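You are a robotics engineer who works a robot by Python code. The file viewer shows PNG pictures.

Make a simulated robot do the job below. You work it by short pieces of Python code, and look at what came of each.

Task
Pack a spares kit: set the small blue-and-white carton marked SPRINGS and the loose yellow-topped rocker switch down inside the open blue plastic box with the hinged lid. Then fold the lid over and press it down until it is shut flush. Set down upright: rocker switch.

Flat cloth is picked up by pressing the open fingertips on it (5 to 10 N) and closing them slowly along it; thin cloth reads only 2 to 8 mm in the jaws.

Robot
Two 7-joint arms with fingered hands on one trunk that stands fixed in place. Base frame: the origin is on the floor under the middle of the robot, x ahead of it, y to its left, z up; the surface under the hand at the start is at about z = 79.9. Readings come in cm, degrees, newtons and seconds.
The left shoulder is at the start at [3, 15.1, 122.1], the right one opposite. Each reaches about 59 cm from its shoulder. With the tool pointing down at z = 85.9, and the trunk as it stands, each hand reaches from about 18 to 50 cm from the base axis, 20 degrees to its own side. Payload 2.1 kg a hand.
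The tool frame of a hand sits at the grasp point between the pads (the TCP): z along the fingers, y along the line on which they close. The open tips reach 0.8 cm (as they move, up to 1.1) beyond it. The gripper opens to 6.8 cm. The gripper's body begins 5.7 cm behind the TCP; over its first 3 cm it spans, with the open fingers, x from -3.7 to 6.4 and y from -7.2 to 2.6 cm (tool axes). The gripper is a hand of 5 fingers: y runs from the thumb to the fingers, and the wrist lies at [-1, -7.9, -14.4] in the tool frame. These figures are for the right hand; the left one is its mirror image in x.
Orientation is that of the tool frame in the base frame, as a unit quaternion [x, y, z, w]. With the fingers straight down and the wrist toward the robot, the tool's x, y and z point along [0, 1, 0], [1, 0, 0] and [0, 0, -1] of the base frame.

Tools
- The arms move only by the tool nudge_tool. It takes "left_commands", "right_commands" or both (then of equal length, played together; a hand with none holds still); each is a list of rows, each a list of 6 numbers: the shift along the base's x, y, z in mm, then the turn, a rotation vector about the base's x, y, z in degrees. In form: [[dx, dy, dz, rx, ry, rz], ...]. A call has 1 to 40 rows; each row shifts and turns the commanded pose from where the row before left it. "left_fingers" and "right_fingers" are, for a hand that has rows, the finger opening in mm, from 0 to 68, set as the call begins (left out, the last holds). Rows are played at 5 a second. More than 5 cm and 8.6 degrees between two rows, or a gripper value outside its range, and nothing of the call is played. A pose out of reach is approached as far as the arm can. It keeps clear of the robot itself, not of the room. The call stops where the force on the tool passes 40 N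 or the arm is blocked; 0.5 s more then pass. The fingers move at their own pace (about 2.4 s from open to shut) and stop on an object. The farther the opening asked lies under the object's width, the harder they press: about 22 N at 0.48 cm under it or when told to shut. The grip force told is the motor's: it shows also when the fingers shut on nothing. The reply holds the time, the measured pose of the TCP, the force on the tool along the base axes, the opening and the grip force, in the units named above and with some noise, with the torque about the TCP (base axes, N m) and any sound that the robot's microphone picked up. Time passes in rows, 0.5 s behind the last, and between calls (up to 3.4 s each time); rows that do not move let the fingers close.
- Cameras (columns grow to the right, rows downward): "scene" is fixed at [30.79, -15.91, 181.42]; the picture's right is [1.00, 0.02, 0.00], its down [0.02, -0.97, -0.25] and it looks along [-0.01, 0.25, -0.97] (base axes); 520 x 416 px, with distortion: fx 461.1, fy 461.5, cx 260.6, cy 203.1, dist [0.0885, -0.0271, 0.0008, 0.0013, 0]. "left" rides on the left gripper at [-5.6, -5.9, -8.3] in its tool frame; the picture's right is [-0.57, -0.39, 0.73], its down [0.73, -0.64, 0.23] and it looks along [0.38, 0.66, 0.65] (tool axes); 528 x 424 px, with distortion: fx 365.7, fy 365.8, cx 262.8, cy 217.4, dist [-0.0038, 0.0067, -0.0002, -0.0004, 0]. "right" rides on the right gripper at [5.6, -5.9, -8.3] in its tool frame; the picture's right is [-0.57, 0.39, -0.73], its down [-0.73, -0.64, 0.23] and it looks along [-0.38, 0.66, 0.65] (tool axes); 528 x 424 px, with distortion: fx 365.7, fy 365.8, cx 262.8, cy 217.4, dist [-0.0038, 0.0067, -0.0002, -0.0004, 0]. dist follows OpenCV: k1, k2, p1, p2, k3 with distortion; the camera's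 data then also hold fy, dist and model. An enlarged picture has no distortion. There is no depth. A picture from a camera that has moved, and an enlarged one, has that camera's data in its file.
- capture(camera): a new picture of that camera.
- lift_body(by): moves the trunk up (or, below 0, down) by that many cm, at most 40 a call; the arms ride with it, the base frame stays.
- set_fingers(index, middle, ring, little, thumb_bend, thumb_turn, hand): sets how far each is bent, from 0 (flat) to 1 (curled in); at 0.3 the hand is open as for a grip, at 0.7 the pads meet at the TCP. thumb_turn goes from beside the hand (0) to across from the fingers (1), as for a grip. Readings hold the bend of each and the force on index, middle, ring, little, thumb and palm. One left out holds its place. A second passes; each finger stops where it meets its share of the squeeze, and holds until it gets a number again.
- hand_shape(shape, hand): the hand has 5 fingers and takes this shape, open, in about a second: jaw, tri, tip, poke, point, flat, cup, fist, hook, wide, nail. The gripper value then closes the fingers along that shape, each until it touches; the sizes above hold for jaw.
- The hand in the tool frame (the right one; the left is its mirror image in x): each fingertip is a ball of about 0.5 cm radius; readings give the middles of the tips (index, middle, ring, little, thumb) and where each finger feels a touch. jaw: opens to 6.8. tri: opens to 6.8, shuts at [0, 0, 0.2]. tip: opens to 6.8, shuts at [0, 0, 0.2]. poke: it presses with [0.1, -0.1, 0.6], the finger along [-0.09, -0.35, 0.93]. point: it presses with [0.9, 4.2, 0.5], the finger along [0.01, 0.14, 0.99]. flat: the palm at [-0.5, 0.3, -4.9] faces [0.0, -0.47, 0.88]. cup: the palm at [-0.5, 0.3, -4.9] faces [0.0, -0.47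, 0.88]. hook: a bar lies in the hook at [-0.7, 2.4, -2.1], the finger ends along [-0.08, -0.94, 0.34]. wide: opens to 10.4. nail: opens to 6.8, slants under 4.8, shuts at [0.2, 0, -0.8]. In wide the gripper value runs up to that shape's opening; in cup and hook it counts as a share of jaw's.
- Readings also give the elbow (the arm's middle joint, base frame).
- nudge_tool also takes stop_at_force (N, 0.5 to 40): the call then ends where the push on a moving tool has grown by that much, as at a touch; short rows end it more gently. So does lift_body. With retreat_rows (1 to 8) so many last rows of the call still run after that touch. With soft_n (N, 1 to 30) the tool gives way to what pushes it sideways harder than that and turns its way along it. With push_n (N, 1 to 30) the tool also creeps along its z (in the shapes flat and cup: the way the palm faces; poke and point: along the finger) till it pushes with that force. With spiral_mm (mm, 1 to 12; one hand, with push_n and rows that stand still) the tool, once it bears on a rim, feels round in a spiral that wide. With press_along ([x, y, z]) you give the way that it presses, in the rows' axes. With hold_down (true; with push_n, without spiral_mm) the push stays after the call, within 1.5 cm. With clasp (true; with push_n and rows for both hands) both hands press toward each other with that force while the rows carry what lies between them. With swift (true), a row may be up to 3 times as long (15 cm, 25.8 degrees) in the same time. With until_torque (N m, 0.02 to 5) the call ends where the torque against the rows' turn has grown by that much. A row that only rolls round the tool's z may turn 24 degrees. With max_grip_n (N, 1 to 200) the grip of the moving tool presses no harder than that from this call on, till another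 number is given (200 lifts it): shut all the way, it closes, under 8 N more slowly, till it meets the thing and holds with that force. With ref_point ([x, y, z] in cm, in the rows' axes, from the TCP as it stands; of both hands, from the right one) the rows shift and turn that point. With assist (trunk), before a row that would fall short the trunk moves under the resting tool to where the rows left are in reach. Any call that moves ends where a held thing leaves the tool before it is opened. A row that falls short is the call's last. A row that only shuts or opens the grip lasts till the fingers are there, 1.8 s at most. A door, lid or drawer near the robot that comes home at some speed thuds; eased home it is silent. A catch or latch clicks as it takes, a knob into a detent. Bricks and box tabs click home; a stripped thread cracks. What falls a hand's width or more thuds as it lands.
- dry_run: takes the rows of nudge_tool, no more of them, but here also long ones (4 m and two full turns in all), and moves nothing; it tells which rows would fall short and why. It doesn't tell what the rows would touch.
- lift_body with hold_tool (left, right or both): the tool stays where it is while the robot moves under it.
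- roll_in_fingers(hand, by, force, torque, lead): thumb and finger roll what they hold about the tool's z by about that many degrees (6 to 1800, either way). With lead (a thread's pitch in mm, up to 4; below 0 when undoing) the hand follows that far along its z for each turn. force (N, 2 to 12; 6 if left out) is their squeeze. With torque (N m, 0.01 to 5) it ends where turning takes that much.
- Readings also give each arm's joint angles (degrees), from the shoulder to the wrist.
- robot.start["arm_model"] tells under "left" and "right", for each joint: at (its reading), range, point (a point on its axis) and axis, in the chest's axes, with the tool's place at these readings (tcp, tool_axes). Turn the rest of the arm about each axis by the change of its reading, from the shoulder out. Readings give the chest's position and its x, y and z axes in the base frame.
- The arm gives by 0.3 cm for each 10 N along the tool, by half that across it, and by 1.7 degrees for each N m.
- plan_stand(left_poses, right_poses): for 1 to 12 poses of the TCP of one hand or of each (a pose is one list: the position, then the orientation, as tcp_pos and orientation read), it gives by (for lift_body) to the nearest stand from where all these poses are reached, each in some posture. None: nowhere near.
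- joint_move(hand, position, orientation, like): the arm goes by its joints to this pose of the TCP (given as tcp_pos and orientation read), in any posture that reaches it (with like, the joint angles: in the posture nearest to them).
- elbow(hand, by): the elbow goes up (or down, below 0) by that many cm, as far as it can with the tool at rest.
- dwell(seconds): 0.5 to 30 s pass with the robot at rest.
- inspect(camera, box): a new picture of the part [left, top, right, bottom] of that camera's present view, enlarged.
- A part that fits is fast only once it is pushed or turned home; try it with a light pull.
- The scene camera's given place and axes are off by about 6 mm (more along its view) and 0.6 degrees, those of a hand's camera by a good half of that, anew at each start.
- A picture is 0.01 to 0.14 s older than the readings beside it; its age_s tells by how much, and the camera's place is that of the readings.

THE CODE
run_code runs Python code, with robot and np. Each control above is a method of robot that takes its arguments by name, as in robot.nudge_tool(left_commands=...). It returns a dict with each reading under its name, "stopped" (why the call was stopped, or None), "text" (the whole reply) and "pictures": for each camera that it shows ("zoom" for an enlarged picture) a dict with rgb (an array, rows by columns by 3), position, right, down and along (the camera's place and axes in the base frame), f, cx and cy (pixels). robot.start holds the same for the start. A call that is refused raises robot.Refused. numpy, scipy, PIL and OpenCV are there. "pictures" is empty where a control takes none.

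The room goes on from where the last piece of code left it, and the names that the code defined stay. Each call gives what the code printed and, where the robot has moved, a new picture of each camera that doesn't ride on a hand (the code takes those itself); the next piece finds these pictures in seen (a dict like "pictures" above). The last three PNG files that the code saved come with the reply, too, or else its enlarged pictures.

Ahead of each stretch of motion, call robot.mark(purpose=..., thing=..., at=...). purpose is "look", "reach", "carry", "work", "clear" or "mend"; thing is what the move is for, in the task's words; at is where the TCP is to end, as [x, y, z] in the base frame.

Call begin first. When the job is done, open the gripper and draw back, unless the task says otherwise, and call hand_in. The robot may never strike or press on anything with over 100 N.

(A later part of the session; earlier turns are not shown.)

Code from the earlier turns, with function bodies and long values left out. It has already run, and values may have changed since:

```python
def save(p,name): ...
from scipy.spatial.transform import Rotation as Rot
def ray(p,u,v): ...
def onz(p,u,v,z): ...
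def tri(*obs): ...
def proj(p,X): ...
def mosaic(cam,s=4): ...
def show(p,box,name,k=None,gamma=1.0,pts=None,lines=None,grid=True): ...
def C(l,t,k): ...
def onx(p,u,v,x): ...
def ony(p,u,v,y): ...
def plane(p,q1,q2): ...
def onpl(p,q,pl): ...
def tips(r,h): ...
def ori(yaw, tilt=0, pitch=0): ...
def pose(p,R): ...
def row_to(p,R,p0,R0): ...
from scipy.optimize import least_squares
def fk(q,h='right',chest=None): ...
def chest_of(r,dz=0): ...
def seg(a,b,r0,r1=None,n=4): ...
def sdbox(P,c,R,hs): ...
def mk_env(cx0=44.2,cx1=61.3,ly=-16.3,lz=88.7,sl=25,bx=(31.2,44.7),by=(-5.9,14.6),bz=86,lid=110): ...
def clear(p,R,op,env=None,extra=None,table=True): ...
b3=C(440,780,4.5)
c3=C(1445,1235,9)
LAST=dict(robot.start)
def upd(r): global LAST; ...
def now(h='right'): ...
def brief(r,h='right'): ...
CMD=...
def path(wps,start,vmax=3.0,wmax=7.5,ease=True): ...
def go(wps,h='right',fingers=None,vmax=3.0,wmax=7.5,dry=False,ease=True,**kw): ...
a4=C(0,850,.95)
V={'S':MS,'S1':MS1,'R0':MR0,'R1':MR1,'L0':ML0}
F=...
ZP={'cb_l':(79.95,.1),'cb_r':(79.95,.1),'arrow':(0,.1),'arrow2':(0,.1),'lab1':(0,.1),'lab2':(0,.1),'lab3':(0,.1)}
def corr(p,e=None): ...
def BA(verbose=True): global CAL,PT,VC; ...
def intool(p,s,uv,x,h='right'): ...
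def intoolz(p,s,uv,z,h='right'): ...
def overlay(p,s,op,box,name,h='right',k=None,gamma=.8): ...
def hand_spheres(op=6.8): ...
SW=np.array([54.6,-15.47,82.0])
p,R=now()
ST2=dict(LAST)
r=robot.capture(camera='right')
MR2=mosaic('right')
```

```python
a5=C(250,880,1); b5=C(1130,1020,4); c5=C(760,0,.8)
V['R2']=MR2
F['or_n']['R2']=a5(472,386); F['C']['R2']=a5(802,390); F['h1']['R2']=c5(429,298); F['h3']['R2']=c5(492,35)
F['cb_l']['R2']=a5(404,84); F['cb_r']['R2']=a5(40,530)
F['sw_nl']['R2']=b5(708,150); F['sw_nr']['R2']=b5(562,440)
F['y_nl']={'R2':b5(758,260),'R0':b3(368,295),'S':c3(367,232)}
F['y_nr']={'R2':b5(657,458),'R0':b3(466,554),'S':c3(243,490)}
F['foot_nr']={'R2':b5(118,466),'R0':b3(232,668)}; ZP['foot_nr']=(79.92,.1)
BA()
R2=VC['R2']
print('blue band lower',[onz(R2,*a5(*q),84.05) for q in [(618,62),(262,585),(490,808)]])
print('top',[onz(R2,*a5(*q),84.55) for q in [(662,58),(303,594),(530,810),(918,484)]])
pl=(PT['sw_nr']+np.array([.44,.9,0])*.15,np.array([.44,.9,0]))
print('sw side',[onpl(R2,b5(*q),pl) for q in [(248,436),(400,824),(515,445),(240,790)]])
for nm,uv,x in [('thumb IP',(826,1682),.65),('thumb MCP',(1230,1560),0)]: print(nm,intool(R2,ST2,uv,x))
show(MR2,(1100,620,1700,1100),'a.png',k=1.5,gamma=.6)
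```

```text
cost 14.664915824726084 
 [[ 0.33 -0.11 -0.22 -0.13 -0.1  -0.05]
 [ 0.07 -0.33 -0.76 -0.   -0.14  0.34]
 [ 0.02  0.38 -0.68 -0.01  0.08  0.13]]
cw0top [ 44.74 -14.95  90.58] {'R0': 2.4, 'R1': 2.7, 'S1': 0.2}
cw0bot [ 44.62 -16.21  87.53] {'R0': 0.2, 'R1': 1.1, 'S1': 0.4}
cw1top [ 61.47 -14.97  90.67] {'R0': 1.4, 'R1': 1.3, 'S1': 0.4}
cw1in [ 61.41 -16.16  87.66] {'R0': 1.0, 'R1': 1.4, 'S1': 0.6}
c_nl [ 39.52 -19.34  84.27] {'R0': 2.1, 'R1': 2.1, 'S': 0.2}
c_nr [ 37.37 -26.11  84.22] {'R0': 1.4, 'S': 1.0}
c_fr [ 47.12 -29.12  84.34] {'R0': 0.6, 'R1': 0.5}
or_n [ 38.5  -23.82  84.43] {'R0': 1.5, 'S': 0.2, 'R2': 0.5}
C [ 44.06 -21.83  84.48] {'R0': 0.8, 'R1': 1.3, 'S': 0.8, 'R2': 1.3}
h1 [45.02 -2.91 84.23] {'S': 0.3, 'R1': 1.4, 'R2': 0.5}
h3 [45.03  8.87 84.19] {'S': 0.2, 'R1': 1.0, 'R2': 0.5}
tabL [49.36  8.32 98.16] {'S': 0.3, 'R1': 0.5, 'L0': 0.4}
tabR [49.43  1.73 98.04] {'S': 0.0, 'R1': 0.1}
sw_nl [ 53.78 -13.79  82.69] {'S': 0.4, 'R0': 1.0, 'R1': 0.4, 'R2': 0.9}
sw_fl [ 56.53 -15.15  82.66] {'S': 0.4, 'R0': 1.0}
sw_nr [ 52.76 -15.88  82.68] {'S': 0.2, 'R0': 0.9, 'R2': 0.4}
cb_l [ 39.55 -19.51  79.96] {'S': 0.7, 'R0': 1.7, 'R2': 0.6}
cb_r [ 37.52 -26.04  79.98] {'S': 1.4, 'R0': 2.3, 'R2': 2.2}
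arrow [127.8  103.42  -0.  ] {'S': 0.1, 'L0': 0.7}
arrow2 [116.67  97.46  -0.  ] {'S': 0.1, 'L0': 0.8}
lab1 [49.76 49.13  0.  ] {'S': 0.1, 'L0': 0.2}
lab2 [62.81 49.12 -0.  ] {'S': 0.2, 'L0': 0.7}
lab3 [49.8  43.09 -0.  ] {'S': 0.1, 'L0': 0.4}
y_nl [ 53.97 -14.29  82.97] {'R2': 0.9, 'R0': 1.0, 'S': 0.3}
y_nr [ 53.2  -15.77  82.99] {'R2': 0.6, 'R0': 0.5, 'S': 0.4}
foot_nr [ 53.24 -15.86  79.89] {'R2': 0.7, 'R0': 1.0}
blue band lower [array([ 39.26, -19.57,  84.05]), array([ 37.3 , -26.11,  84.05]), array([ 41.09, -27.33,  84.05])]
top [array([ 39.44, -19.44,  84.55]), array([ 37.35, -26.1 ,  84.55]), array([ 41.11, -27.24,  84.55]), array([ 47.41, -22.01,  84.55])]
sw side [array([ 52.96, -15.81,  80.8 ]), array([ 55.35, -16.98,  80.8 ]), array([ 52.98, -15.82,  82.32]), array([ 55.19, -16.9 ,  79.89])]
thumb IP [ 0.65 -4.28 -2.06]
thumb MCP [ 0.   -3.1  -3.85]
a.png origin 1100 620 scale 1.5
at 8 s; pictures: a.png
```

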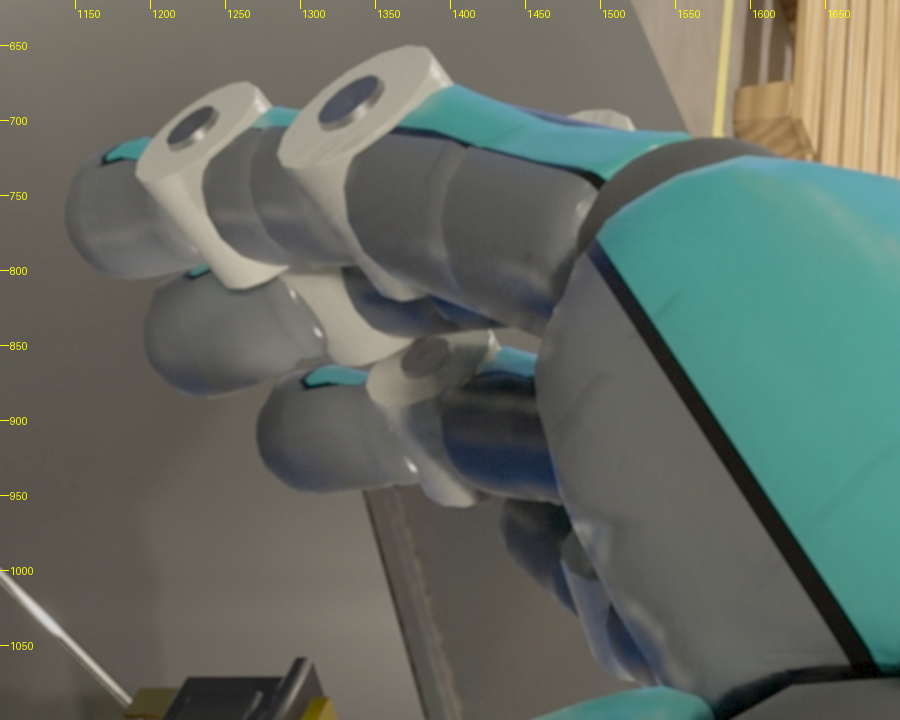

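```python
ENV=mk_env(cx0=44.58,cx1=61.65,ly=-16.2,lz=87.5,sl=21.8,bx=(31.15,44.85),by=(-5.5,15.3),bz=84.3,lid=107.5)
G=np.array([42.3,-24.02,83.3]); RG=ori(72.4,13)
W=[([41.0,-23.65,85.6],RG),(G,RG)]
ps=go(W,dry=True,vmax=1.6)
for p,R in ps: print(p,clear(p,R,9,table=False)[:2])
```

```text
20 right hand would fall short: row 19, 20 (row 19: the arm is stretched; short by 0.7 cm and 0.0 degrees; the last pose is in reach with the trunk moved by -10.0 cm; with assist the robot looks for a place from which the rows are in reach)
right fingertips at the last pose, as now bent (base frame): [[43.1, -19.3, 61.7], [44.2, -19.6, 61.9], [45.2, -19.9, 62.3], [45.8, -20.4, 63.9], [40.5, -28.9, 61.8]]
[ 37.5  -23.   109.52] [('cw0', (15.5, 'thumb')), ('chute', (18.0, 'thumb'))]
[ 37.52 -23.   108.36] [('cw0', (14.6, 'thumb')), ('chute', (17.1, 'thumb'))]
[ 37.56 -23.01 106.72] [('cw0', (13.4, 'thumb')), ('chute', (15.7, 'thumb'))]
[ 37.64 -23.02 105.12] [('cw0', (12.2, 'thumb')), ('chute', (14.5, 'thumb'))]
[ 37.74 -23.04 103.53] [('cw0', (11.1, 'thumb')), ('chute', (13.2, 'thumb'))]
[ 37.88 -23.06 101.97] [('cw0', (10.0, 'thumb')), ('chute', (12.0, 'thumb'))]
[ 38.03 -23.09 100.43] [('cw0', (9.1, 'thumb')), ('chute', (10.9, 'thumb'))]
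[ 38.22 -23.12  98.91] [('cw0', (7.7, 'ring')), ('chute', (9.8, 'thumb'))]
[ 38.43 -23.15  97.41] [('cw0', (6.3, 'ring')), ('chute', (8.8, 'thumb'))]
[ 38.66 -23.19  95.93] [('cw0', (5.0, 'ring')), ('chute', (7.6, 'ring'))]
[ 38.92 -23.24  94.47] [('cw0', (3.7, 'ring')), ('chute', (6.3, 'ring'))]
[ 39.19 -23.29  93.02] [('cw0', (2.6, 'ring')), ('chute', (4.9, 'ring'))]
[ 39.49 -23.35  91.59] [('cw0', (1.6, 'lit')), ('chute', (3.6, 'ring'))]
[ 39.81 -23.41  90.17] [('cw0', (0.6, 'lit')), ('chute', (2.3, 'ring'))]
[ 40.15 -23.48  88.77] [('cw0', (0.2, 'lit')), ('chute', (1.1, 'ring'))]
[ 40.51 -23.55  87.38] [('cw0', (-0.2, 'lit')), ('chute', (0.1, 'lit'))]
[ 40.89 -23.63  86.  ] [('chute', (-0.2, 'lit')), ('cw0', (-0.2, 'lit'))]
[ 41.43 -23.76  84.65] [('chute', (0.2, 'lit')), ('cw0', (0.2, 'lit'))]
[ 42.01 -23.94  83.75] [('chute', (0.2, 'palm')), ('cw0', (0.2, 'palm'))]
[ 42.3  -24.02  83.3 ] [('chute', (0.3, 'palm')), ('cw0', (0.3, 'palm'))]
at 8 s; pictures: scene
```

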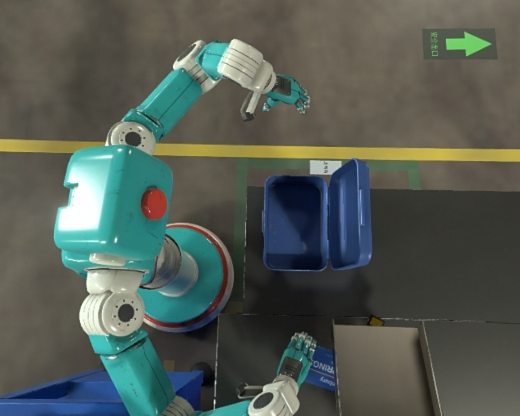

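```python
r=robot.inspect(camera='right',box=[0,0,100,80]); print(r.keys())
CMD['right']=now(); CMD['left']=now('left')
for s in (2.8,3.2,3.6):
  for t in (13,17,21,25):
    G=np.array([38.4,-22.78,83.1])+s*np.array([.953,-.302,0]); print(s,t,clear(G,ori(72.4,t),9,table=False)[0],clear(G+[-1.8,.55,1.8],ori(72.4,t),9,table=False)[0])
```

```text
dict_keys(['stopped', 'text', '5.29 times; it has an f, cx and cy of its own', 'pictures'])
2.8 13 ('chute', (1.2, 'palm')) ('chute', (1.5, 'lit'))
2.8 17 ('chute', (1.5, 'lit')) ('chute', (1.5, 'lit'))
2.8 21 ('chute', (1.7, 'lit')) ('chute', (1.6, 'lit'))
2.8 25 ('chute', (1.8, 'lit')) ('chute', (1.7, 'lit'))
3.2 13 ('chute', (0.9, 'palm')) ('chute', (1.2, 'lit'))
3.2 17 ('chute', (1.2, 'palm')) ('chute', (1.3, 'lit'))
3.2 21 ('chute', (1.4, 'lit')) ('chute', (1.3, 'lit'))
3.2 25 ('chute', (1.6, 'lit')) ('chute', (1.4, 'lit'))
3.6 13 ('chute', (0.7, 'palm')) ('chute', (1.0, 'lit'))
3.6 17 ('chute', (0.9, 'palm')) ('chute', (1.0, 'lit'))
3.6 21 ('chute', (1.2, 'palm')) ('chute', (1.0, 'lit'))
3.6 25 ('chute', (1.4, 'lit')) ('chute', (1.1, 'lit'))
at 8 s; pictures: 219_zoom.png
```

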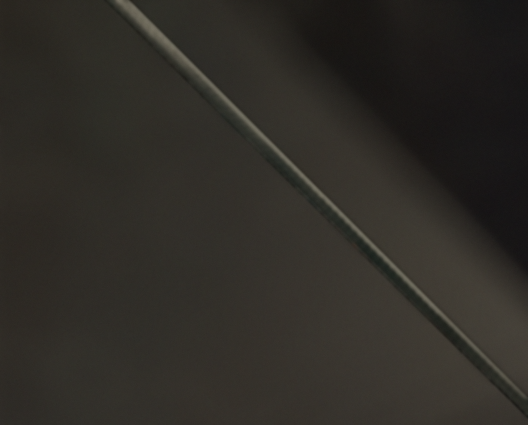

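```python
G=np.array([38.4,-22.78,83.1])+3.2*np.array([.953,-.302,0]); RG=ori(72.4,17)
W=[(G+[-1.7,.45,2.0],RG),(G,RG)]
rows,ps=path(W,CMD['right'],vmax=1.3); print(len(rows),min(clear(p,R,9,table=False)[0][1][0] for p,R in ps))
robot.mark(purpose='reach',thing='carton marked SPRINGS',at=[float(v) for v in G])
r=go(W,vmax=1.3,stop_at_force=6)
r=robot.capture(camera='right'); save(r['pictures']['right'],'a.png')
save(robot.inspect(camera='scene',box=[270,320,370,400])['pictures']['zoom'],'b.png')
```

```text
8 1.1
stopped None
clock: 10.7
right_tcp_pos: [41.51, -23.77, 83.05]
right_orientation: [0.15, 0.978, -0.025, 0.145]
right_wrist_force: [1.3, -0.2, -0.2]
right_torque: [-0.04, 0.0, 0.02]
right_opening: 8.92
right_finger_force: 0.0
right_shape: wide
right_bend: [0.2, 0.21, 0.19, 0.09, 0.0, 1.0]
right_finger forces: [0.0, 0.0, 0.0, 0.0, 0.0, 0.0]
right_fingertips: [[0.36, 4.96, -0.48], [-0.68, 4.99, -0.35], [-1.77, 5.01, -0.54], [-2.82, 4.71, -2.03], [0.05, -4.99, -0.46]]
right_joint angles: [51.6, 54.5, -25.5, 86.7, 86.2, -77.8, -64.1]
right_elbow: [16.47, -32.22, 91.67]
right joints allow a turn about the tool's z of: [280.0, -120.0]
trunk travel left (down, up): [-24.1, 66.3]
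chest position: [3.64, 0.05, 100.0]
chest axes: [[0.9893, 0.0, -0.1462], [0.0, 1.0, 0.0001], [0.1462, -0.0001, 0.9893]]
at 11 s; pictures: scene, a.png, b.png
```

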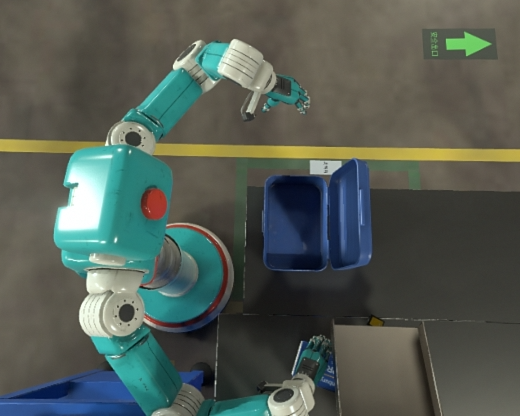

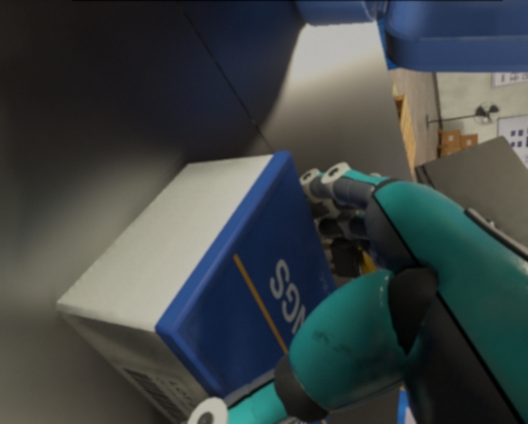

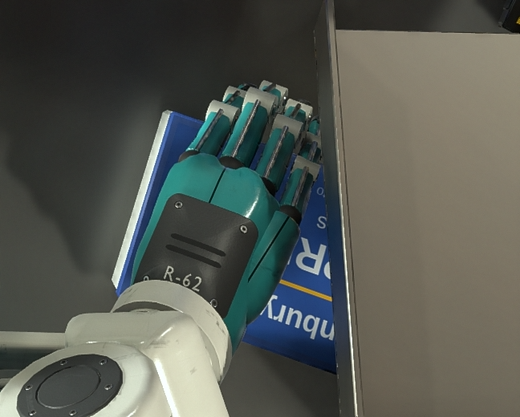

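```python
Z6_=[0,0,0,0,0,0]
r=upd(robot.nudge_tool(right_commands=[Z6_]*3,right_fingers=55,max_grip_n=15)); brief(r)
print(tips(LAST,'right'))
r=robot.capture(camera='right'); PG=r['pictures']['right']; save(PG,'a.png')
save(robot.inspect(camera='scene',box=[270,320,370,400])['pictures']['zoom'],'b.png')
```

```text
stopped None
clock: 12.3
right_tcp_pos: [41.51, -23.61, 83.28]
right_orientation: [0.149, 0.978, -0.024, 0.146]
right_wrist_force: [0.5, 1.2, 5.3]
right_mean force: [0.63, 0.73, 2.42]
right_torque: [0.01, 0.06, 0.0]
right_opening: 7.17
right_finger_force: 9.5
right_shape: wide
right_bend: [0.28, 0.32, 0.33, 0.39, 0.38, 0.97]
right_finger forces: [10.7, 1.1, 1.1, 0.0, 11.9, 0.0]
right_fingertips: [[0.43, 4.02, 0.13], [-0.7, 3.59, 0.3], [-1.81, 3.62, -0.02], [-2.82, 3.2, -0.9], [-0.01, -4.08, 0.04]]
right_touch: [[0.55, 3.29, -1.52], [-0.65, 3.36, 0.34], [-1.8, 3.28, 0.02], -, [0.07, -3.68, -1.32]]
right_joint angles: [51.9, 54.4, -25.5, 86.7, 86.3, -78.0, -64.1]
right_elbow: [16.47, -32.22, 91.67]
right joints allow a turn about the tool's z of: [280.0, -120.0]
trunk travel left (down, up): [-24.1, 66.3]
chest position: [3.62, -0.04, 100.07]
chest axes: [[0.9893, -0.0001, -0.1458], [0.0, 1.0, -0.0005], [0.1458, 0.0005, 0.9893]]
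[[ 42.35 -19.66  83.02]
 [ 43.3  -20.41  83.19]
 [ 44.24 -20.67  83.82]
 [ 44.79 -21.28  84.95]
 [ 40.31 -27.51  83.26]]
at 12 s; pictures: scene, a.png, b.png
```

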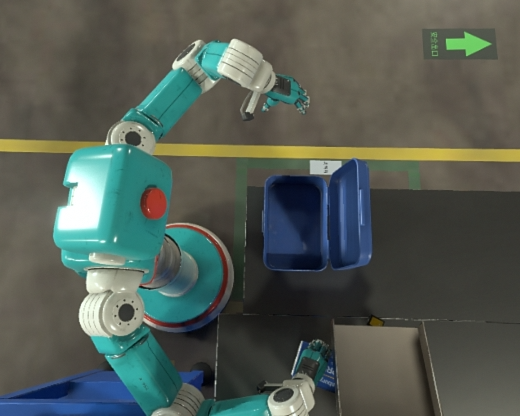

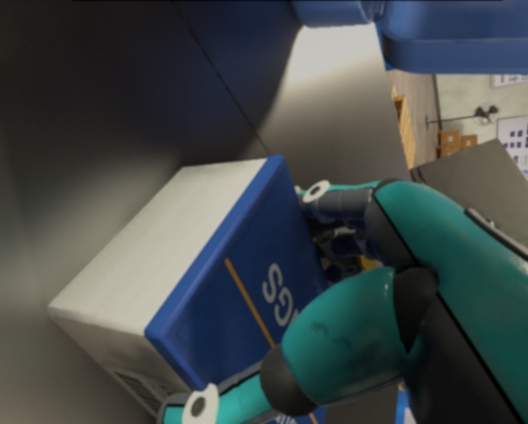

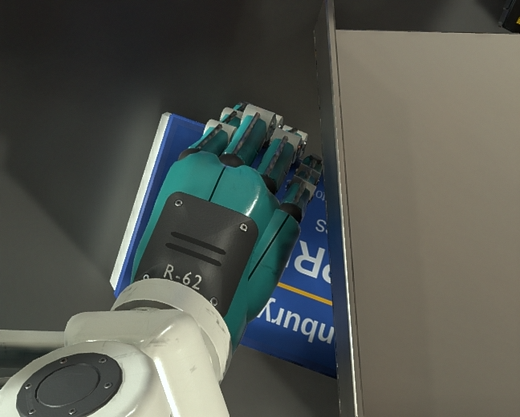

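```python
robot.mark(purpose='carry',thing='carton marked SPRINGS',at=[36.1,8.5,83.5])
r=go([(G+[-.5,.15,.8],RG),(G+[-3,.9,1.4],RG)],vmax=1.0)
r=robot.capture(camera='right'); PG2=r['pictures']['right']; save(PG2,'a.png')
save(robot.inspect(camera='scene',box=[260,320,360,400])['pictures']['zoom'],'b.png')
```

```text
stopped None
clock: 14.0
right_tcp_pos: [38.29, -22.83, 84.43]
right_orientation: [0.149, 0.978, -0.024, 0.145]
right_wrist_force: [0.6, -0.6, -2.2]
right_torque: [-0.01, 0.02, -0.01]
right_opening: 6.51
right_finger_force: 14.8
right_shape: wide
right_bend: [0.27, 0.31, 0.31, 0.39, 0.35, 0.97]
right_finger forces: [14.3, 4.7, 3.1, 0.0, 22.8, 0.1]
right_fingertips: [[0.38, 4.18, -0.03], [-0.75, 3.76, 0.35], [-1.7, 3.89, 0.12], [-2.82, 3.2, -0.9], [-0.06, -3.95, 0.15]]
right_touch: [[0.47, 3.45, -1.36], [-0.72, 3.49, 0.33], [-1.66, 3.42, 0.09], -, [0.11, -3.56, -0.85]]
right_joint angles: [44.8, 61.5, -21.4, 100.4, 89.3, -76.1, -56.3]
right_elbow: [13.65, -34.05, 92.4]
right joints allow a turn about the tool's z of: [220.0, -140.0]
trunk travel left (down, up): [-24.1, 66.3]
chest position: [3.64, -0.08, 100.06]
chest axes: [[0.9892, 0.0, -0.1463], [0.0, 1.0, 0.0003], [0.1463, -0.0003, 0.9892]]
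at 14 s; pictures: scene, a.png, b.png
```

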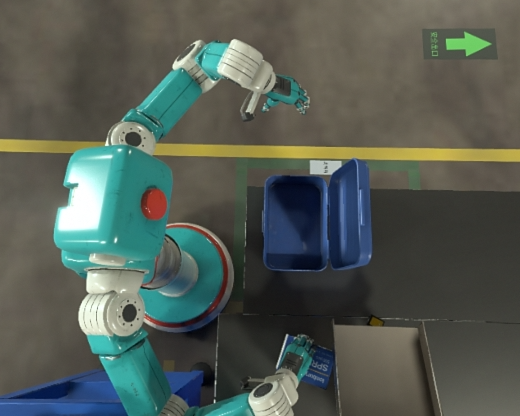

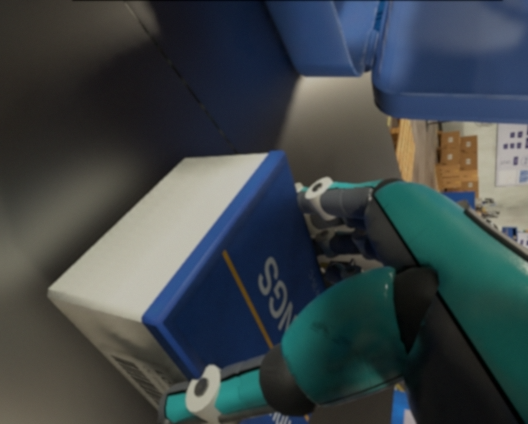

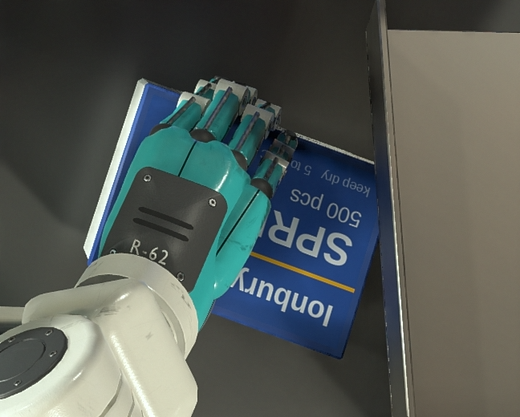

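```python
def zoom(cam,box):
    z=dict(robot.inspect(camera=cam,box=[int(v) for v in box])['pictures']['zoom']); z['cam']=cam; return corr(z)
def cap(cam):
    z=dict(robot.capture(camera=cam)['pictures'][cam]); z['cam']=cam; return corr(z)
CC=np.array([43.26,-24.32,82.2]); CR=Rot.from_euler('z',-17.6,degrees=True)
loc=lambda X:CR.inv().apply(np.array(X)-CC)
CM={'cb_l':loc(PT['cb_l']),'cb_r':loc(PT['cb_r']),'or_n':loc(PT['or_n']),'C':loc(PT['C']),'t_nl':loc([39.44,-19.44,84.5]),'t_nr':loc([37.35,-26.1,84.5]),'t_fr':loc([47.1,-29.1,84.4]),
    'or_f':loc(onz(VC['R1'],*a4(214,590),84.46)),'S':loc(onz(VC['R2'],*a5(633,423),84.46))}
print(CM)
def fitpose(M,obs,p0,R0):
    def res(x):
        R=Rot.from_rotvec(x[3:])*R0; out=[]
        for p,k,uv in obs:
            X=p0+x[:3]+R.apply(M[k]); out+=list((proj(p,X)-uv)/p['f']*((X-p['position'])@p['along']))
        return out
    s=least_squares(res,np.zeros(6)); R=Rot.from_rotvec(s.x[3:])*R0
    print('fit',p0+s.x[:3],'ZYX',R.as_euler('ZYX',degrees=True),'rms',np.sqrt(np.mean(s.fun**2)).round(3)); return p0+s.x[:3],R
PG2['cam']='right'; A=corr(PG2); B=zoom('scene',[260,320,360,400])
pc,Rc=fitpose(CM,[(A,'cb_l',(185,157)),(A,'cb_r',(47,292)),(A,'or_n',(225,251)),(A,'t_nl',(286,150)),(A,'S',(268,275)),(B,'C',(284,160)),(B,'or_f',(355,292)),(B,'t_fr',(342,359)),(B,'t_nl',(147,80))],CC,CR)
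p,R=now(); CH=(R.inv().apply(pc-p),R.inv()*Rc); print(CH[0])
```

```text
{'cb_l': array([-4.99,  3.47, -2.24]), 'cb_r': array([-4.95, -3.38, -2.22]), 'or_n': array([-4.69, -0.97,  2.23]), 'C': array([0.01, 2.61, 2.28]), 't_nl': array([-5.12,  3.5 ,  2.3 ]), 't_nr': array([-5.1 , -3.48,  2.3 ]), 't_fr': array([ 5.11, -3.4 ,  2.2 ]), 'or_f': array([ 4.79, -0.93,  2.26]), 'S': array([-2.47,  0.25,  2.26])}
fit [ 40.16 -23.24  82.9 ] ZYX [-19.63   4.15   0.55] rms 0.165
[-1.38  0.17  2.02]
at 14 s; pictures: 232_zoom.png
```

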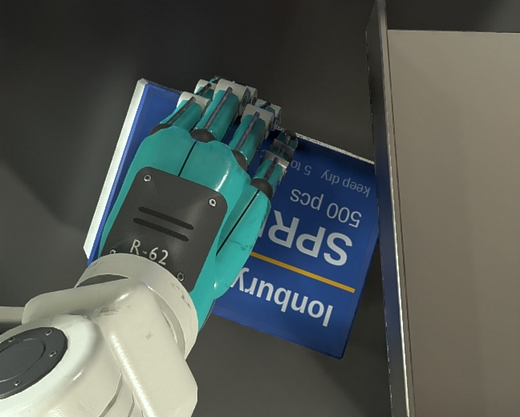

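```python
def hand_for(pc,Rc,CH):
    R=Rc*CH[1].inv(); return (np.array(pc)-R.apply(CH[0]),R)
I3=Rot.identity()
W=[hand_for([37.6,-20.5,84.3],Rot.from_euler('z',-8,degrees=True),CH)]
r=go(W,vmax=1.5,wmax=4)
PG3=cap('right'); save(PG3,'a.png')
B=zoom('scene',[250,310,350,390]); save(B,'b.png')
```

```text
stopped None
clock: 15.8
right_tcp_pos: [35.54, -20.5, 85.61]
right_orientation: [0.049, 0.982, -0.017, 0.181]
right_wrist_force: [-0.5, -0.6, -2.2]
right_torque: [0.01, 0.01, 0.0]
right_opening: 6.5
right_finger_force: 15.0
right_shape: wide
right_bend: [0.27, 0.32, 0.33, 0.39, 0.35, 0.97]
right_finger forces: [16.1, 4.2, 2.5, 0.0, 22.9, 0.0]
right_fingertips: [[0.37, 4.21, 0.12], [-0.7, 3.61, 0.36], [-1.82, 3.63, 0.12], [-2.82, 3.2, -0.9], [0.07, -4.19, -0.04]]
right_touch: [[0.5, 3.41, -1.27], [-0.69, 3.4, 0.42], [-1.78, 3.33, 0.22], -, [0.06, -3.62, -0.8]]
right_joint angles: [39.8, 65.5, -17.9, 111.3, 94.7, -75.3, -61.2]
right_elbow: [12.27, -34.75, 92.69]
right joints allow a turn about the tool's z of: [130.0, -150.0]
trunk travel left (down, up): [-24.1, 66.3]
chest position: [3.62, -0.07, 100.06]
chest axes: [[0.9893, 0.0, -0.1461], [0.0, 1.0, 0.0002], [0.1461, -0.0002, 0.9893]]
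at 16 s; pictures: scene, a.png, b.png
```

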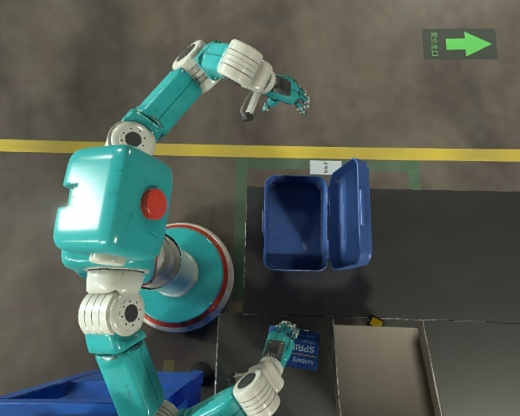

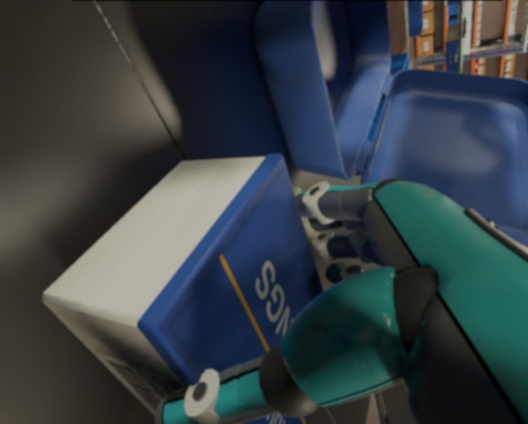

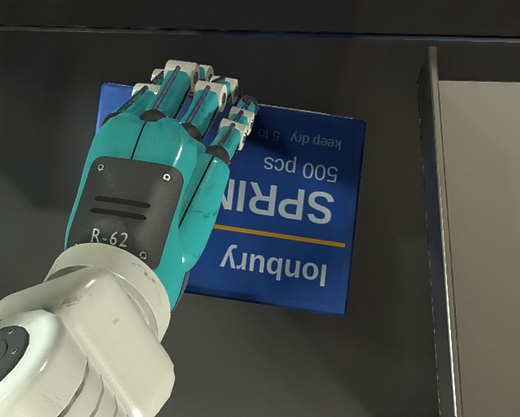

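```python
pc,Rc=fitpose(CM,[(PG3,'cb_l',(182,160)),(PG3,'cb_r',(42,298)),(PG3,'or_n',(221,256)),(PG3,'t_nl',(281,153)),(PG3,'S',(264,280)),(B,'or_f',(345,245)),(B,'t_fr',(345,316)),(B,'t_nl',(103,81))],CC,CR)
p,R=now(); CH=(R.inv().apply(pc-p),R.inv()*Rc); print(CH[0])
W=[hand_for([37.6,-12.5,88.3],I3,CH),hand_for([37.9,-2,88.6],I3,CH),hand_for([38.0,8.5,87.6],I3,CH)]
ps=go(W,vmax=2.6,dry=True)
for p,R in ps: print(p+R.apply(CH[0]),clear(p,R,7,table=False)[0])
```

```text
fit [ 37.37 -20.66  84.43] ZYX [-7.62 -1.05  0.06] rms 0.05
[-1.29  0.05  1.76]
14 every row is in reach
right fingertips at the last pose, as now bent (base frame): [[35.7, 12.5, 88.5], [36.8, 12.0, 88.6], [37.8, 12.1, 89.2], [38.4, 11.7, 90.5], [36.2, 4.3, 88.8]]
[ 37.43 -19.84  85.05] ('chute', (5.9, 'lit'))
[ 37.47 -18.29  86.08] ('cw0', (6.0, 'lit'))
[ 37.52 -16.02  87.34] ('cw0', (6.7, 'lit'))
[ 37.57 -13.69  88.14] ('bright', (5.8, 'idx'))
[ 37.63 -11.32  88.36] ('bright', (4.7, 'idx'))
[37.71 -8.89 88.47] ('bright', (4.5, 'idx'))
[37.79 -6.4  88.55] ('bright', (5.2, 'idx'))
[37.86 -3.9  88.59] ('bright', (5.5, 'thumb'))
[37.91 -1.43 88.6 ] ('bright', (5.0, 'thumb'))
[37.94  1.03 88.5 ] ('bright', (5.3, 'thumb'))
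[37.97  3.48 88.28] ('bnear', (5.9, 'idx'))
[37.99  5.93 87.98] ('bnear', (5.7, 'idx'))
[38.    7.64 87.73] ('bleft', (5.0, 'idx'))
[38.   8.5 87.6] ('bleft', (4.4, 'idx'))
at 16 s; pictures: scene
```

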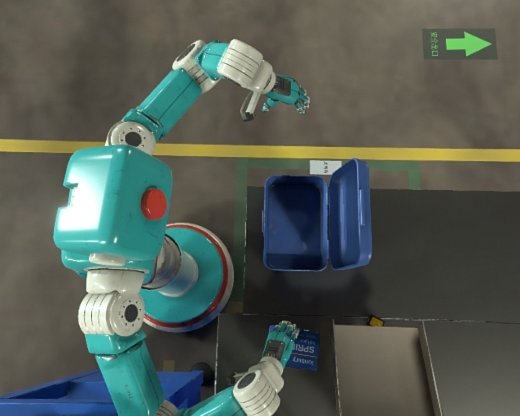

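```python
r=go(W,vmax=2.6)
PG4=cap('right'); save(PG4,'a.png')
B=zoom('scene',[240,160,360,256]); save(B,'b.png')
```

```text
stopped None
clock: 19.7
right_tcp_pos: [36.11, 8.34, 88.89]
right_orientation: [-0.017, 0.985, -0.007, 0.172]
right_wrist_force: [0.4, -0.8, -1.8]
right_torque: [-0.04, 0.04, 0.03]
right_opening: 6.52
right_finger_force: 15.5
right_shape: wide
right_bend: [0.28, 0.32, 0.32, 0.39, 0.35, 0.96]
right_finger forces: [13.9, 4.3, 2.5, 0.0, 21.0, 0.0]
right_fingertips: [[0.35, 4.11, 0.08], [-0.72, 3.7, 0.34], [-1.7, 3.65, 0.1], [-2.82, 3.2, -0.9], [0.07, -4.19, -0.04]]
right_touch: [[0.55, 3.4, -1.28], [-0.75, 3.39, 0.43], [-1.67, 3.37, 0.12], -, [0.27, -3.68, -0.9]]
right_joint angles: [75.3, 7.6, -54.3, 99.2, 61.6, -83.5, -22.7]
right_elbow: [26.04, -15.92, 92.61]
right joints allow a turn about the tool's z of: [110.0, -90.0]
trunk travel left (down, up): [-24.1, 66.3]
chest position: [3.83, 0.1, 100.05]
chest axes: [[0.9892, -0.0002, -0.1468], [0.0, 1.0, -0.0017], [0.1468, 0.0016, 0.9892]]
at 20 s; pictures: scene, a.png, b.png
```

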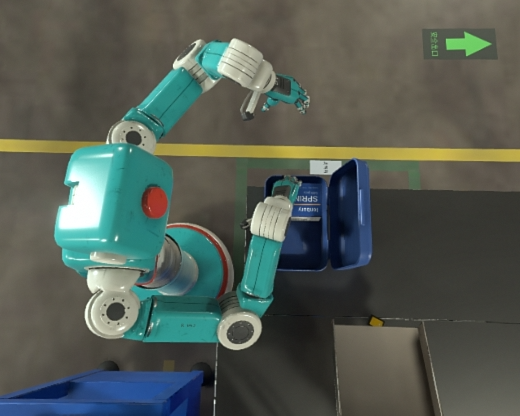

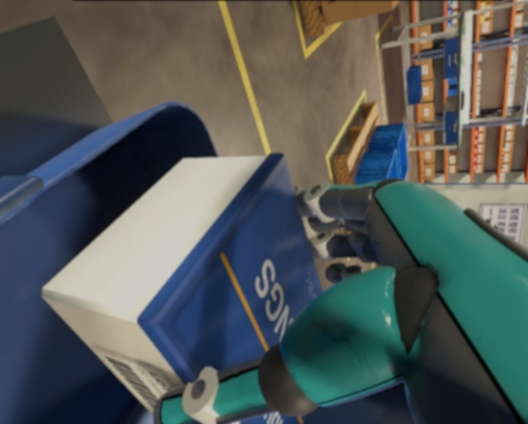

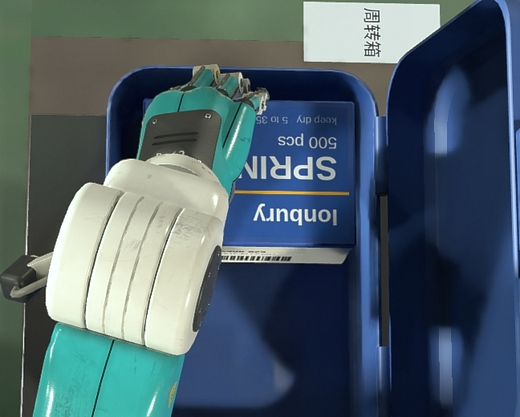

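```python
pc,Rc=fitpose(CM,[(PG4,'cb_l',(183,158)),(PG4,'cb_r',(40,293)),(PG4,'or_n',(221,253)),(PG4,'t_nl',(284,152)),(PG4,'S',(265,278)),(B,'or_f',(349,193)),(B,'t_fr',(356,243)),(B,'C',(250,120))],np.array([38,8.5,87.6]),I3)
p,R=now(); CH=(R.inv().apply(pc-p),R.inv()*Rc)
d=np.array([38.0,8.6,82.0])-pc; print(d)
if np.linalg.norm(d[:2])<.7:
    pC,RC=CMD['right']
    r=go([(pC+[d[0],d[1],-1.5],RC),(pC+d,RC)],vmax=.8,stop_at_force=3)
    save(cap('right'),'a.png'); B=zoom('scene',[240,160,360,256]); save(B,'b.png')
```

```text
fit [37.89  8.42 87.63] ZYX [0.11 0.47 0.5 ] rms 0.042
[ 0.11  0.18 -5.63]
stopped stopped in row 10 (right hand): the force on the tool changed by as much as was asked; the commanded pose now lies on the row's line, as far along as the tool got
clock: 22.7
right_tcp_pos: [36.29, 8.62, 83.87]
right_orientation: [-0.017, 0.985, -0.007, 0.172]
right_wrist_force: [0.6, -0.7, -2.1]
right_torque: [0.01, 0.05, 0.01]
right_opening: 6.35
right_finger_force: 14.7
right_shape: wide
right_bend: [0.3, 0.32, 0.32, 0.39, 0.37, 0.97]
right_finger forces: [14.2, 5.2, 3.6, 0.1, 25.0, 0.0]
right_fingertips: [[0.43, 3.95, 0.12], [-0.72, 3.7, 0.34], [-1.88, 3.69, 0.1], [-2.82, 3.2, -0.9], [0.17, -3.82, 0.1]]
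right_touch: [[0.5, 3.38, -1.28], [-0.64, 3.39, 0.42], [-1.75, 3.37, 0.11], -, [0.07, -3.58, -1.08]]
right_joint angles: [68.1, 9.3, -58.4, 98.5, 56.3, -76.8, -25.6]
right_elbow: [24.92, -16.59, 90.01]
right joints allow a turn about the tool's z of: [120.0, -90.0]
trunk travel left (down, up): [-24.0, 66.4]
chest position: [3.85, 0.1, 100.05]
chest axes: [[0.9891, -0.0002, -0.147], [0.0, 1.0, -0.0017], [0.147, 0.0017, 0.9891]]
stopped in row 10 (right hand): the force on the tool changed by as much as was asked; the commanded pose now lies on the row's line, as far along as the tool got
at 23 s; pictures: scene, a.png, b.png
```

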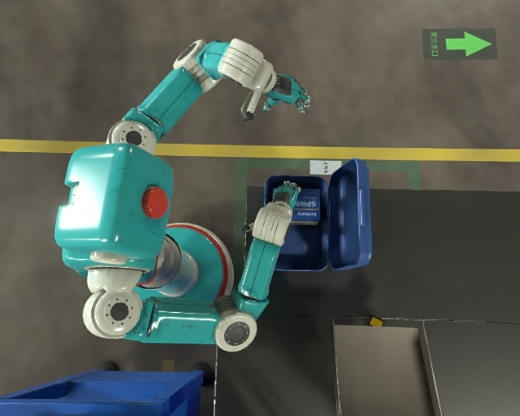

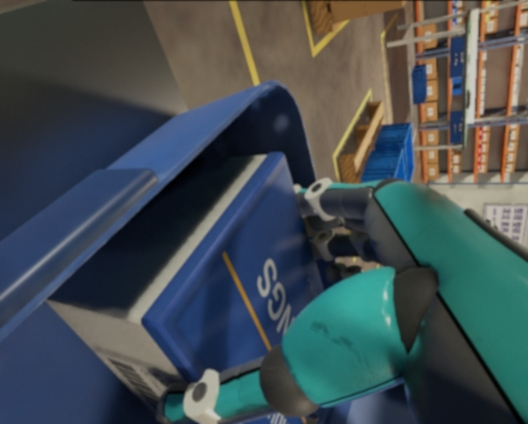

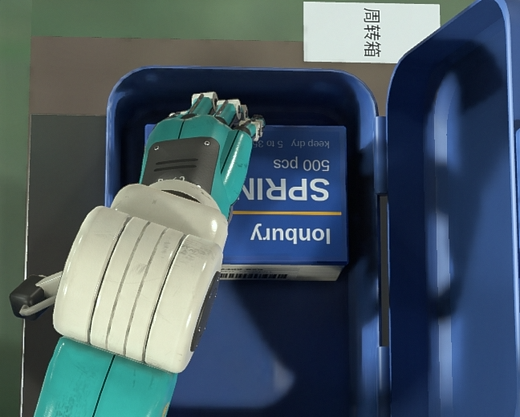

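```python
SWC=np.array([54.645,-15.515,81.7]); SWY=-26.3
def ori2(yaw,tilt,al,be=0): return ori(yaw,tilt)*Rot.from_euler('x',-al,degrees=True)*Rot.from_euler('z',be,degrees=True)
print(ori2(63.7,35,20).as_matrix().T)
sh=np.array([5.5,-15.1,99.8])
for al in (8,12,16,20,24,28):
  for be in (-10,0,10):
    best=[]
    for t in range(5,62,3):
        R=ori2(63.7,t,al,be); p=SWC-R.apply([-.1,0,.35]); w=p+R.apply([-1,-7.9,-14.4]); d=np.linalg.norm(w-sh)
        if d>42.5: continue
        cl_=clear(p,R,3.6,table=False); best.append((cl_[0][1][0],al,be,t,float(round(d,1)),cl_[:3]))
    best.sort(key=lambda x:-x[0]); print(best[0]); print('    ',best[1])
```

```text
[[-0.73  0.36 -0.57]
 [ 0.24  0.93  0.28]
 [ 0.63  0.07 -0.77]]
(-1.7, 8, -10, 26, 42.3, [('cw0', (-1.7, 'wrist')), ('chute', (-1.1, 'palm')), ('cw1', (5.2, 'lit'))])
     (-2.2, 8, -10, 29, 41.7, [('cw0', (-2.2, 'wrist')), ('chute', (-1.0, 'palm')), ('cw1', (5.4, 'lit'))])
(-1.8, 8, 0, 20, 42.4, [('cw0', (-1.8, 'wrist')), ('chute', (-0.9, 'palm')), ('cw1', (4.5, 'lit'))])
     (-1.8, 8, 0, 59, 36.6, [('chute', (-1.8, 'flange')), ('cw0', (-1.8, 'flange')), ('cw1', (6.4, 'lit'))])
(-1.1, 8, 10, 59, 36.3, [('chute', (-1.1, 'flange')), ('cw0', (-1.1, 'flange')), ('cw1', (6.1, 'lit'))])
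     (-1.5, 8, 10, 56, 36.4, [('chute', (-1.5, 'flange')), ('cw0', (-1.5, 'flange')), ('cw1', (5.9, 'lit'))])
(-2.2, 12, -10, 26, 42.4, [('cw0', (-2.2, 'wrist')), ('chute', (-1.3, 'palm')), ('cw1', (5.3, 'lit'))])
     (-2.4, 12, -10, 59, 37.3, [('chute', (-2.4, 'flange')), ('cw0', (-2.4, 'flange')), ('cw1', (6.8, 'lit'))])
(-1.7, 12, 0, 59, 37.0, [('chute', (-1.7, 'flange')), ('cw0', (-1.7, 'flange')), ('cw1', (6.4, 'lit'))])
     (-2.1, 12, 0, 56, 37.2, [('chute', (-2.1, 'flange')), ('cw0', (-2.1, 'flange')), ('cw1', (6.3, 'lit'))])
(-0.9, 12, 10, 59, 36.7, [('chute', (-0.9, 'flange')), ('cw0', (-0.9, 'flange')), ('cw1', (6.1, 'lit'))])
     (-1.3, 12, 10, 56, 36.8, [('chute', (-1.3, 'flange')), ('cw0', (-1.3, 'flange')), ('cw1', (6.0, 'lit'))])
(-2.4, 16, -10, 59, 37.8, [('chute', (-2.4, 'flange')), ('cw0', (-2.4, 'flange')), ('cw1', (6.9, 'lit'))])
     (-2.8, 16, -10, 47, 39.2, [('chute', (-2.8, 'flange')), ('cw0', (-2.6, 'wrist')), ('cw1', (6.3, 'lit'))])
(-1.4, 16, 0, 59, 37.5, [('chute', (-1.4, 'flange')), ('cw0', (-1.4, 'flange')), ('cw1', (6.5, 'lit'))])
     (-1.8, 16, 0, 56, 37.7, [('chute', (-1.8, 'flange')), ('cw0', (-1.8, 'flange')), ('cw1', (6.4, 'lit'))])
(-0.5, 16, 10, 59, 37.2, [('chute', (-0.5, 'flange')), ('cw0', (-0.5, 'flange')), ('cw1', (6.2, 'lit'))])
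     (-1.0, 16, 10, 56, 37.3, [('chute', (-1.0, 'flange')), ('cw0', (-1.0, 'flange')), ('cw1', (6.1, 'lit'))])
(-1.9, 20, -10, 59, 38.4, [('chute', (-1.9, 'flange')), ('cw0', (-1.9, 'flange')), ('cw1', (7.0, 'lit'))])
     (-2.3, 20, -10, 56, 38.6, [('chute', (-2.3, 'flange')), ('cw0', (-2.3, 'flange')), ('cw1', (6.9, 'lit'))])
(-1.0, 20, 0, 59, 38.1, [('chute', (-1.0, 'flange')), ('cw0', (-1.0, 'flange')), ('cw1', (6.6, 'lit'))])
     (-1.4, 20, 0, 56, 38.3, [('chute', (-1.4, 'flange')), ('cw0', (-1.4, 'flange')), ('cw1', (6.5, 'lit'))])
(-0.4, 20, 10, 59, 37.8, [('chute', (-0.4, 'palm')), ('cw0', (-0.1, 'flange')), ('cw1', (6.3, 'lit'))])
     (-0.6, 20, 10, 56, 37.9, [('chute', (-0.6, 'palm')), ('cw0', (-0.5, 'flange')), ('cw1', (6.1, 'lit'))])
(-1.4, 24, -10, 59, 39.0, [('chute', (-1.4, 'flange')), ('cw0', (-1.4, 'flange')), ('cw1', (7.1, 'lit'))])
     (-1.6, 24, -10, 56, 39.3, [('chute', (-1.6, 'flange')), ('cw0', (-1.6, 'flange')), ('cw1', (7.0, 'lit'))])
(-0.5, 24, 0, 59, 38.7, [('chute', (-0.5, 'flange')), ('cw0', (-0.5, 'flange')), ('cw1', (6.7, 'lit'))])
     (-0.8, 24, 0, 56, 38.9, [('chute', (-0.8, 'flange')), ('cw0', (-0.8, 'flange')), ('cw1', (6.5, 'lit'))])
(-0.3, 24, 10, 59, 38.5, [('chute', (-0.3, 'palm')), ('cw0', (0.4, 'flange')), ('cw1', (6.4, 'lit'))])
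     (-0.5, 24, 10, 56, 38.6, [('chute', (-0.5, 'palm')), ('cw0', (0.0, 'flange')), ('cw1', (6.2, 'lit'))])
(-1.0, 28, -10, 59, 39.7, [('chute', (-1.0, 'wrist')), ('cw0', (-1.0, 'wrist')), ('cw1', (7.2, 'lit'))])
     (-1.4, 28, -10, 56, 40.0, [('chute', (-1.4, 'wrist')), ('cw0', (-1.4, 'wrist')), ('cw1', (7.0, 'lit'))])
(-0.2, 28, 0, 59, 39.5, [('chute', (-0.2, 'palm')), ('cw0', (0.1, 'flange')), ('cw1', (6.8, 'lit'))])
     (-0.4, 28, 0, 56, 39.7, [('chute', (-0.4, 'palm')), ('cw0', (-0.1, 'flange')), ('cw1', (6.6, 'lit'))])
(-0.3, 28, 10, 59, 39.3, [('chute', (-0.3, 'palm')), ('cw0', (1.0, 'flange')), ('cw1', (6.4, 'lit'))])
     (-0.4, 28, 10, 56, 39.3, [('chute', (-0.4, 'palm')), ('cw0', (0.6, 'flange')), ('cw1', (6.3, 'lit'))])
at 23 s; pictures: none, as the robot has not moved
```

```python
def ori2(yaw,tilt,al,be=0): return ori(yaw,tilt)*Rot.from_euler('x',al,degrees=True)*Rot.from_euler('z',be,degrees=True)
print(ori2(63.7,35,20).as_matrix().T)
for al in (8,12,16,20,24,28):
  for be in (-10,0,10,20):
    best=[]
    for t in range(5,62,3):
        R=ori2(63.7,t,al,be); p=SWC-R.apply([-.1,0,.35]); w=p+R.apply([-1,-7.9,-14.4]); d=np.linalg.norm(w-sh)
        if d>42.5: continue
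        cl_=clear(p,R,3.6,table=False); best.append((cl_[0][1][0],al,be,t,float(round(d,1)),cl_[:3]))
    best.sort(key=lambda x:-x[0]); print(best[0]); print('    ',best[1])
```

```text
[[-0.73  0.36 -0.57]
 [ 0.59  0.76 -0.28]
 [ 0.33 -0.55 -0.77]]
(-0.4, 8, -10, 35, 40.6, [('cw0', (-0.4, 'cam')), ('chute', (-0.0, 'cam')), ('cw1', (5.6, 'lit'))])
     (-0.7, 8, -10, 41, 39.3, [('cw0', (-0.7, 'cam')), ('chute', (0.2, 'cam')), ('cw1', (5.9, 'lit'))])
(-0.6, 8, 0, 23, 42.1, [('cw0', (-0.6, 'cam')), ('chute', (-0.3, 'thumb')), ('cw1', (4.6, 'lit'))])
     (-0.6, 8, 0, 29, 40.7, [('cw0', (-0.6, 'cam')), ('chute', (0.0, 'thumb')), ('cw1', (4.9, 'lit'))])
(-0.2, 8, 10, 23, 40.9, [('cw0', (-0.2, 'cam')), ('chute', (-0.1, 'thumb')), ('cw1', (4.3, 'lit'))])
     (-0.2, 8, 10, 26, 40.3, [('cw0', (-0.2, 'cam')), ('chute', (0.1, 'thumb')), ('cw1', (4.5, 'lit'))])
(-0.1, 8, 20, 20, 40.6, [('chute', (-0.1, 'palm')), ('cw0', (0.1, 'wrist')), ('cw1', (4.1, 'lit'))])
     (-0.2, 8, 20, 17, 41.2, [('chute', (-0.2, 'thumb')), ('cw0', (0.5, 'wrist')), ('cw1', (3.9, 'lit'))])
(-0.2, 12, -10, 41, 39.6, [('cw0', (-0.2, 'cam')), ('chute', (0.4, 'cam')), ('cw1', (5.8, 'lit'))])
     (-0.5, 12, -10, 38, 40.2, [('cw0', (-0.5, 'cam')), ('chute', (0.3, 'cam')), ('cw1', (5.7, 'lit'))])
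(0.0, 12, 0, 35, 39.7, [('cw0', (0.0, 'flange')), ('chute', (0.7, 'thumb')), ('cw1', (5.2, 'lit'))])
     (-0.1, 12, 0, 32, 40.3, [('cw0', (-0.1, 'cam')), ('chute', (0.6, 'thumb')), ('cw1', (5.1, 'lit'))])
(0.4, 12, 10, 26, 40.6, [('chute', (0.4, 'thumb')), ('cw0', (0.4, 'cam')), ('cw1', (4.5, 'lit'))])
     (0.2, 12, 10, 23, 41.2, [('chute', (0.2, 'thumb')), ('cw0', (0.4, 'cam')), ('cw1', (4.3, 'lit'))])
(0.3, 12, 20, 23, 40.2, [('chute', (0.3, 'palm')), ('cw0', (0.5, 'wrist')), ('cw1', (4.2, 'lit'))])
     (0.3, 12, 20, 59, 35.9, [('chute', (0.3, 'flange')), ('cw0', (0.3, 'flange')), ('bright', (4.5, 'wrist'))])
(0.4, 16, -10, 41, 39.9, [('cw0', (0.4, 'flange')), ('chute', (0.9, 'cam')), ('lid', (5.4, 'wrist'))])
     (0.3, 16, -10, 38, 40.5, [('cw0', (0.3, 'cam')), ('chute', (0.5, 'cam')), ('lid', (5.6, 'wrist'))])
(0.6, 16, 0, 32, 40.7, [('cw0', (0.6, 'cam')), ('chute', (0.9, 'thumb')), ('cw1', (5.0, 'lit'))])
     (0.5, 16, 0, 35, 40.1, [('cw0', (0.5, 'flange')), ('chute', (1.1, 'thumb')), ('cw1', (5.2, 'lit'))])
(0.8, 16, 10, 26, 40.9, [('chute', (0.8, 'thumb')), ('cw0', (1.1, 'cam')), ('cw1', (4.5, 'lit'))])
     (0.8, 16, 10, 29, 40.3, [('cw0', (0.8, 'flange')), ('chute', (0.9, 'thumb')), ('cw1', (4.6, 'lit'))])
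(0.8, 16, 20, 59, 36.2, [('cw0', (0.8, 'flange')), ('chute', (1.0, 'flange')), ('bright', (3.6, 'wrist'))])
     (0.6, 16, 20, 23, 40.6, [('chute', (0.6, 'palm')), ('cw0', (1.1, 'flange')), ('cw1', (4.2, 'lit'))])
(0.9, 20, -10, 38, 40.9, [('chute', (0.9, 'cam')), ('cw0', (0.9, 'cam')), ('lid', (4.5, 'wrist'))])
     (0.9, 20, -10, 41, 40.3, [('cw0', (0.9, 'flange')), ('chute', (1.3, 'cam')), ('lid', (4.3, 'wrist'))])
(1.2, 20, 0, 32, 41.1, [('chute', (1.2, 'thumb')), ('cw0', (1.4, 'cam')), ('lid', (4.8, 'wrist'))])
     (1.1, 20, 0, 35, 40.5, [('cw0', (1.1, 'flange')), ('chute', (1.4, 'thumb')), ('lid', (4.6, 'wrist'))])
(1.3, 20, 10, 29, 40.7, [('chute', (1.3, 'thumb')), ('cw0', (1.3, 'flange')), ('cw1', (4.6, 'lit'))])
     (1.1, 20, 10, 26, 41.3, [('chute', (1.1, 'thumb')), ('cw0', (1.9, 'flange')), ('cw1', (4.4, 'lit'))])
(1.5, 20, 20, 59, 36.6, [('cw0', (1.5, 'flange')), ('chute', (1.7, 'flange')), ('bright', (2.7, 'wrist'))])
     (1.1, 20, 20, 26, 40.4, [('chute', (1.1, 'palm')), ('cw0', (1.1, 'flange')), ('cw1', (4.3, 'lit'))])
(1.6, 24, -10, 41, 40.8, [('cw0', (1.6, 'flange')), ('chute', (1.8, 'cam')), ('lid', (3.2, 'wrist'))])
     (1.3, 24, -10, 38, 41.4, [('cw0', (1.3, 'cam')), ('chute', (1.5, 'cam')), ('lid', (3.3, 'wrist'))])
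(1.7, 24, 0, 35, 40.9, [('chute', (1.7, 'thumb')), ('cw0', (1.7, 'flange')), ('lid', (3.5, 'wrist'))])
     (1.5, 24, 0, 32, 41.6, [('chute', (1.5, 'thumb')), ('cw0', (2.0, 'cam')), ('lid', (3.7, 'wrist'))])
(1.6, 24, 10, 29, 41.2, [('chute', (1.6, 'thumb')), ('cw0', (1.9, 'flange')), ('lid', (3.6, 'wrist'))])
     (1.5, 24, 10, 32, 40.6, [('cw0', (1.5, 'flange')), ('chute', (1.7, 'thumb')), ('lid', (3.4, 'wrist'))])
(2.0, 24, 20, 59, 37.2, [('bright', (2.0, 'wrist')), ('cw0', (2.2, 'flange')), ('lid', (2.4, 'flange'))])
     (1.8, 24, 20, 56, 37.2, [('cw0', (1.8, 'flange')), ('chute', (2.3, 'flange')), ('lid', (2.5, 'flange'))])
(2.0, 28, -10, 41, 41.4, [('chute', (2.0, 'thumb')), ('lid', (2.0, 'wrist')), ('cw0', (2.3, 'cam'))])
     (1.9, 28, -10, 38, 42.0, [('chute', (1.9, 'thumb')), ('cw0', (1.9, 'cam')), ('lid', (2.2, 'wrist'))])
(2.0, 28, 0, 38, 40.9, [('cw0', (2.0, 'flange')), ('chute', (2.1, 'thumb')), ('lid', (2.2, 'wrist'))])
     (1.9, 28, 0, 35, 41.5, [('chute', (1.9, 'thumb')), ('lid', (2.3, 'wrist')), ('cw0', (2.4, 'flange'))])
(2.0, 28, 10, 32, 41.2, [('chute', (2.0, 'thumb')), ('cw0', (2.2, 'flange')), ('lid', (2.3, 'wrist'))])
     (1.9, 28, 10, 29, 41.7, [('chute', (1.9, 'thumb')), ('lid', (2.4, 'wrist')), ('cw0', (2.6, 'flange'))])
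(1.9, 28, 20, 29, 40.9, [('chute', (1.9, 'lit')), ('lid', (2.0, 'wrist')), ('cw0', (2.1, 'flange'))])
     (1.8, 28, 20, 26, 41.5, [('chute', (1.8, 'palm')), ('lid', (2.2, 'wrist')), ('cw0', (2.5, 'flange'))])
at 23 s; pictures: none, as the robot has not moved
```

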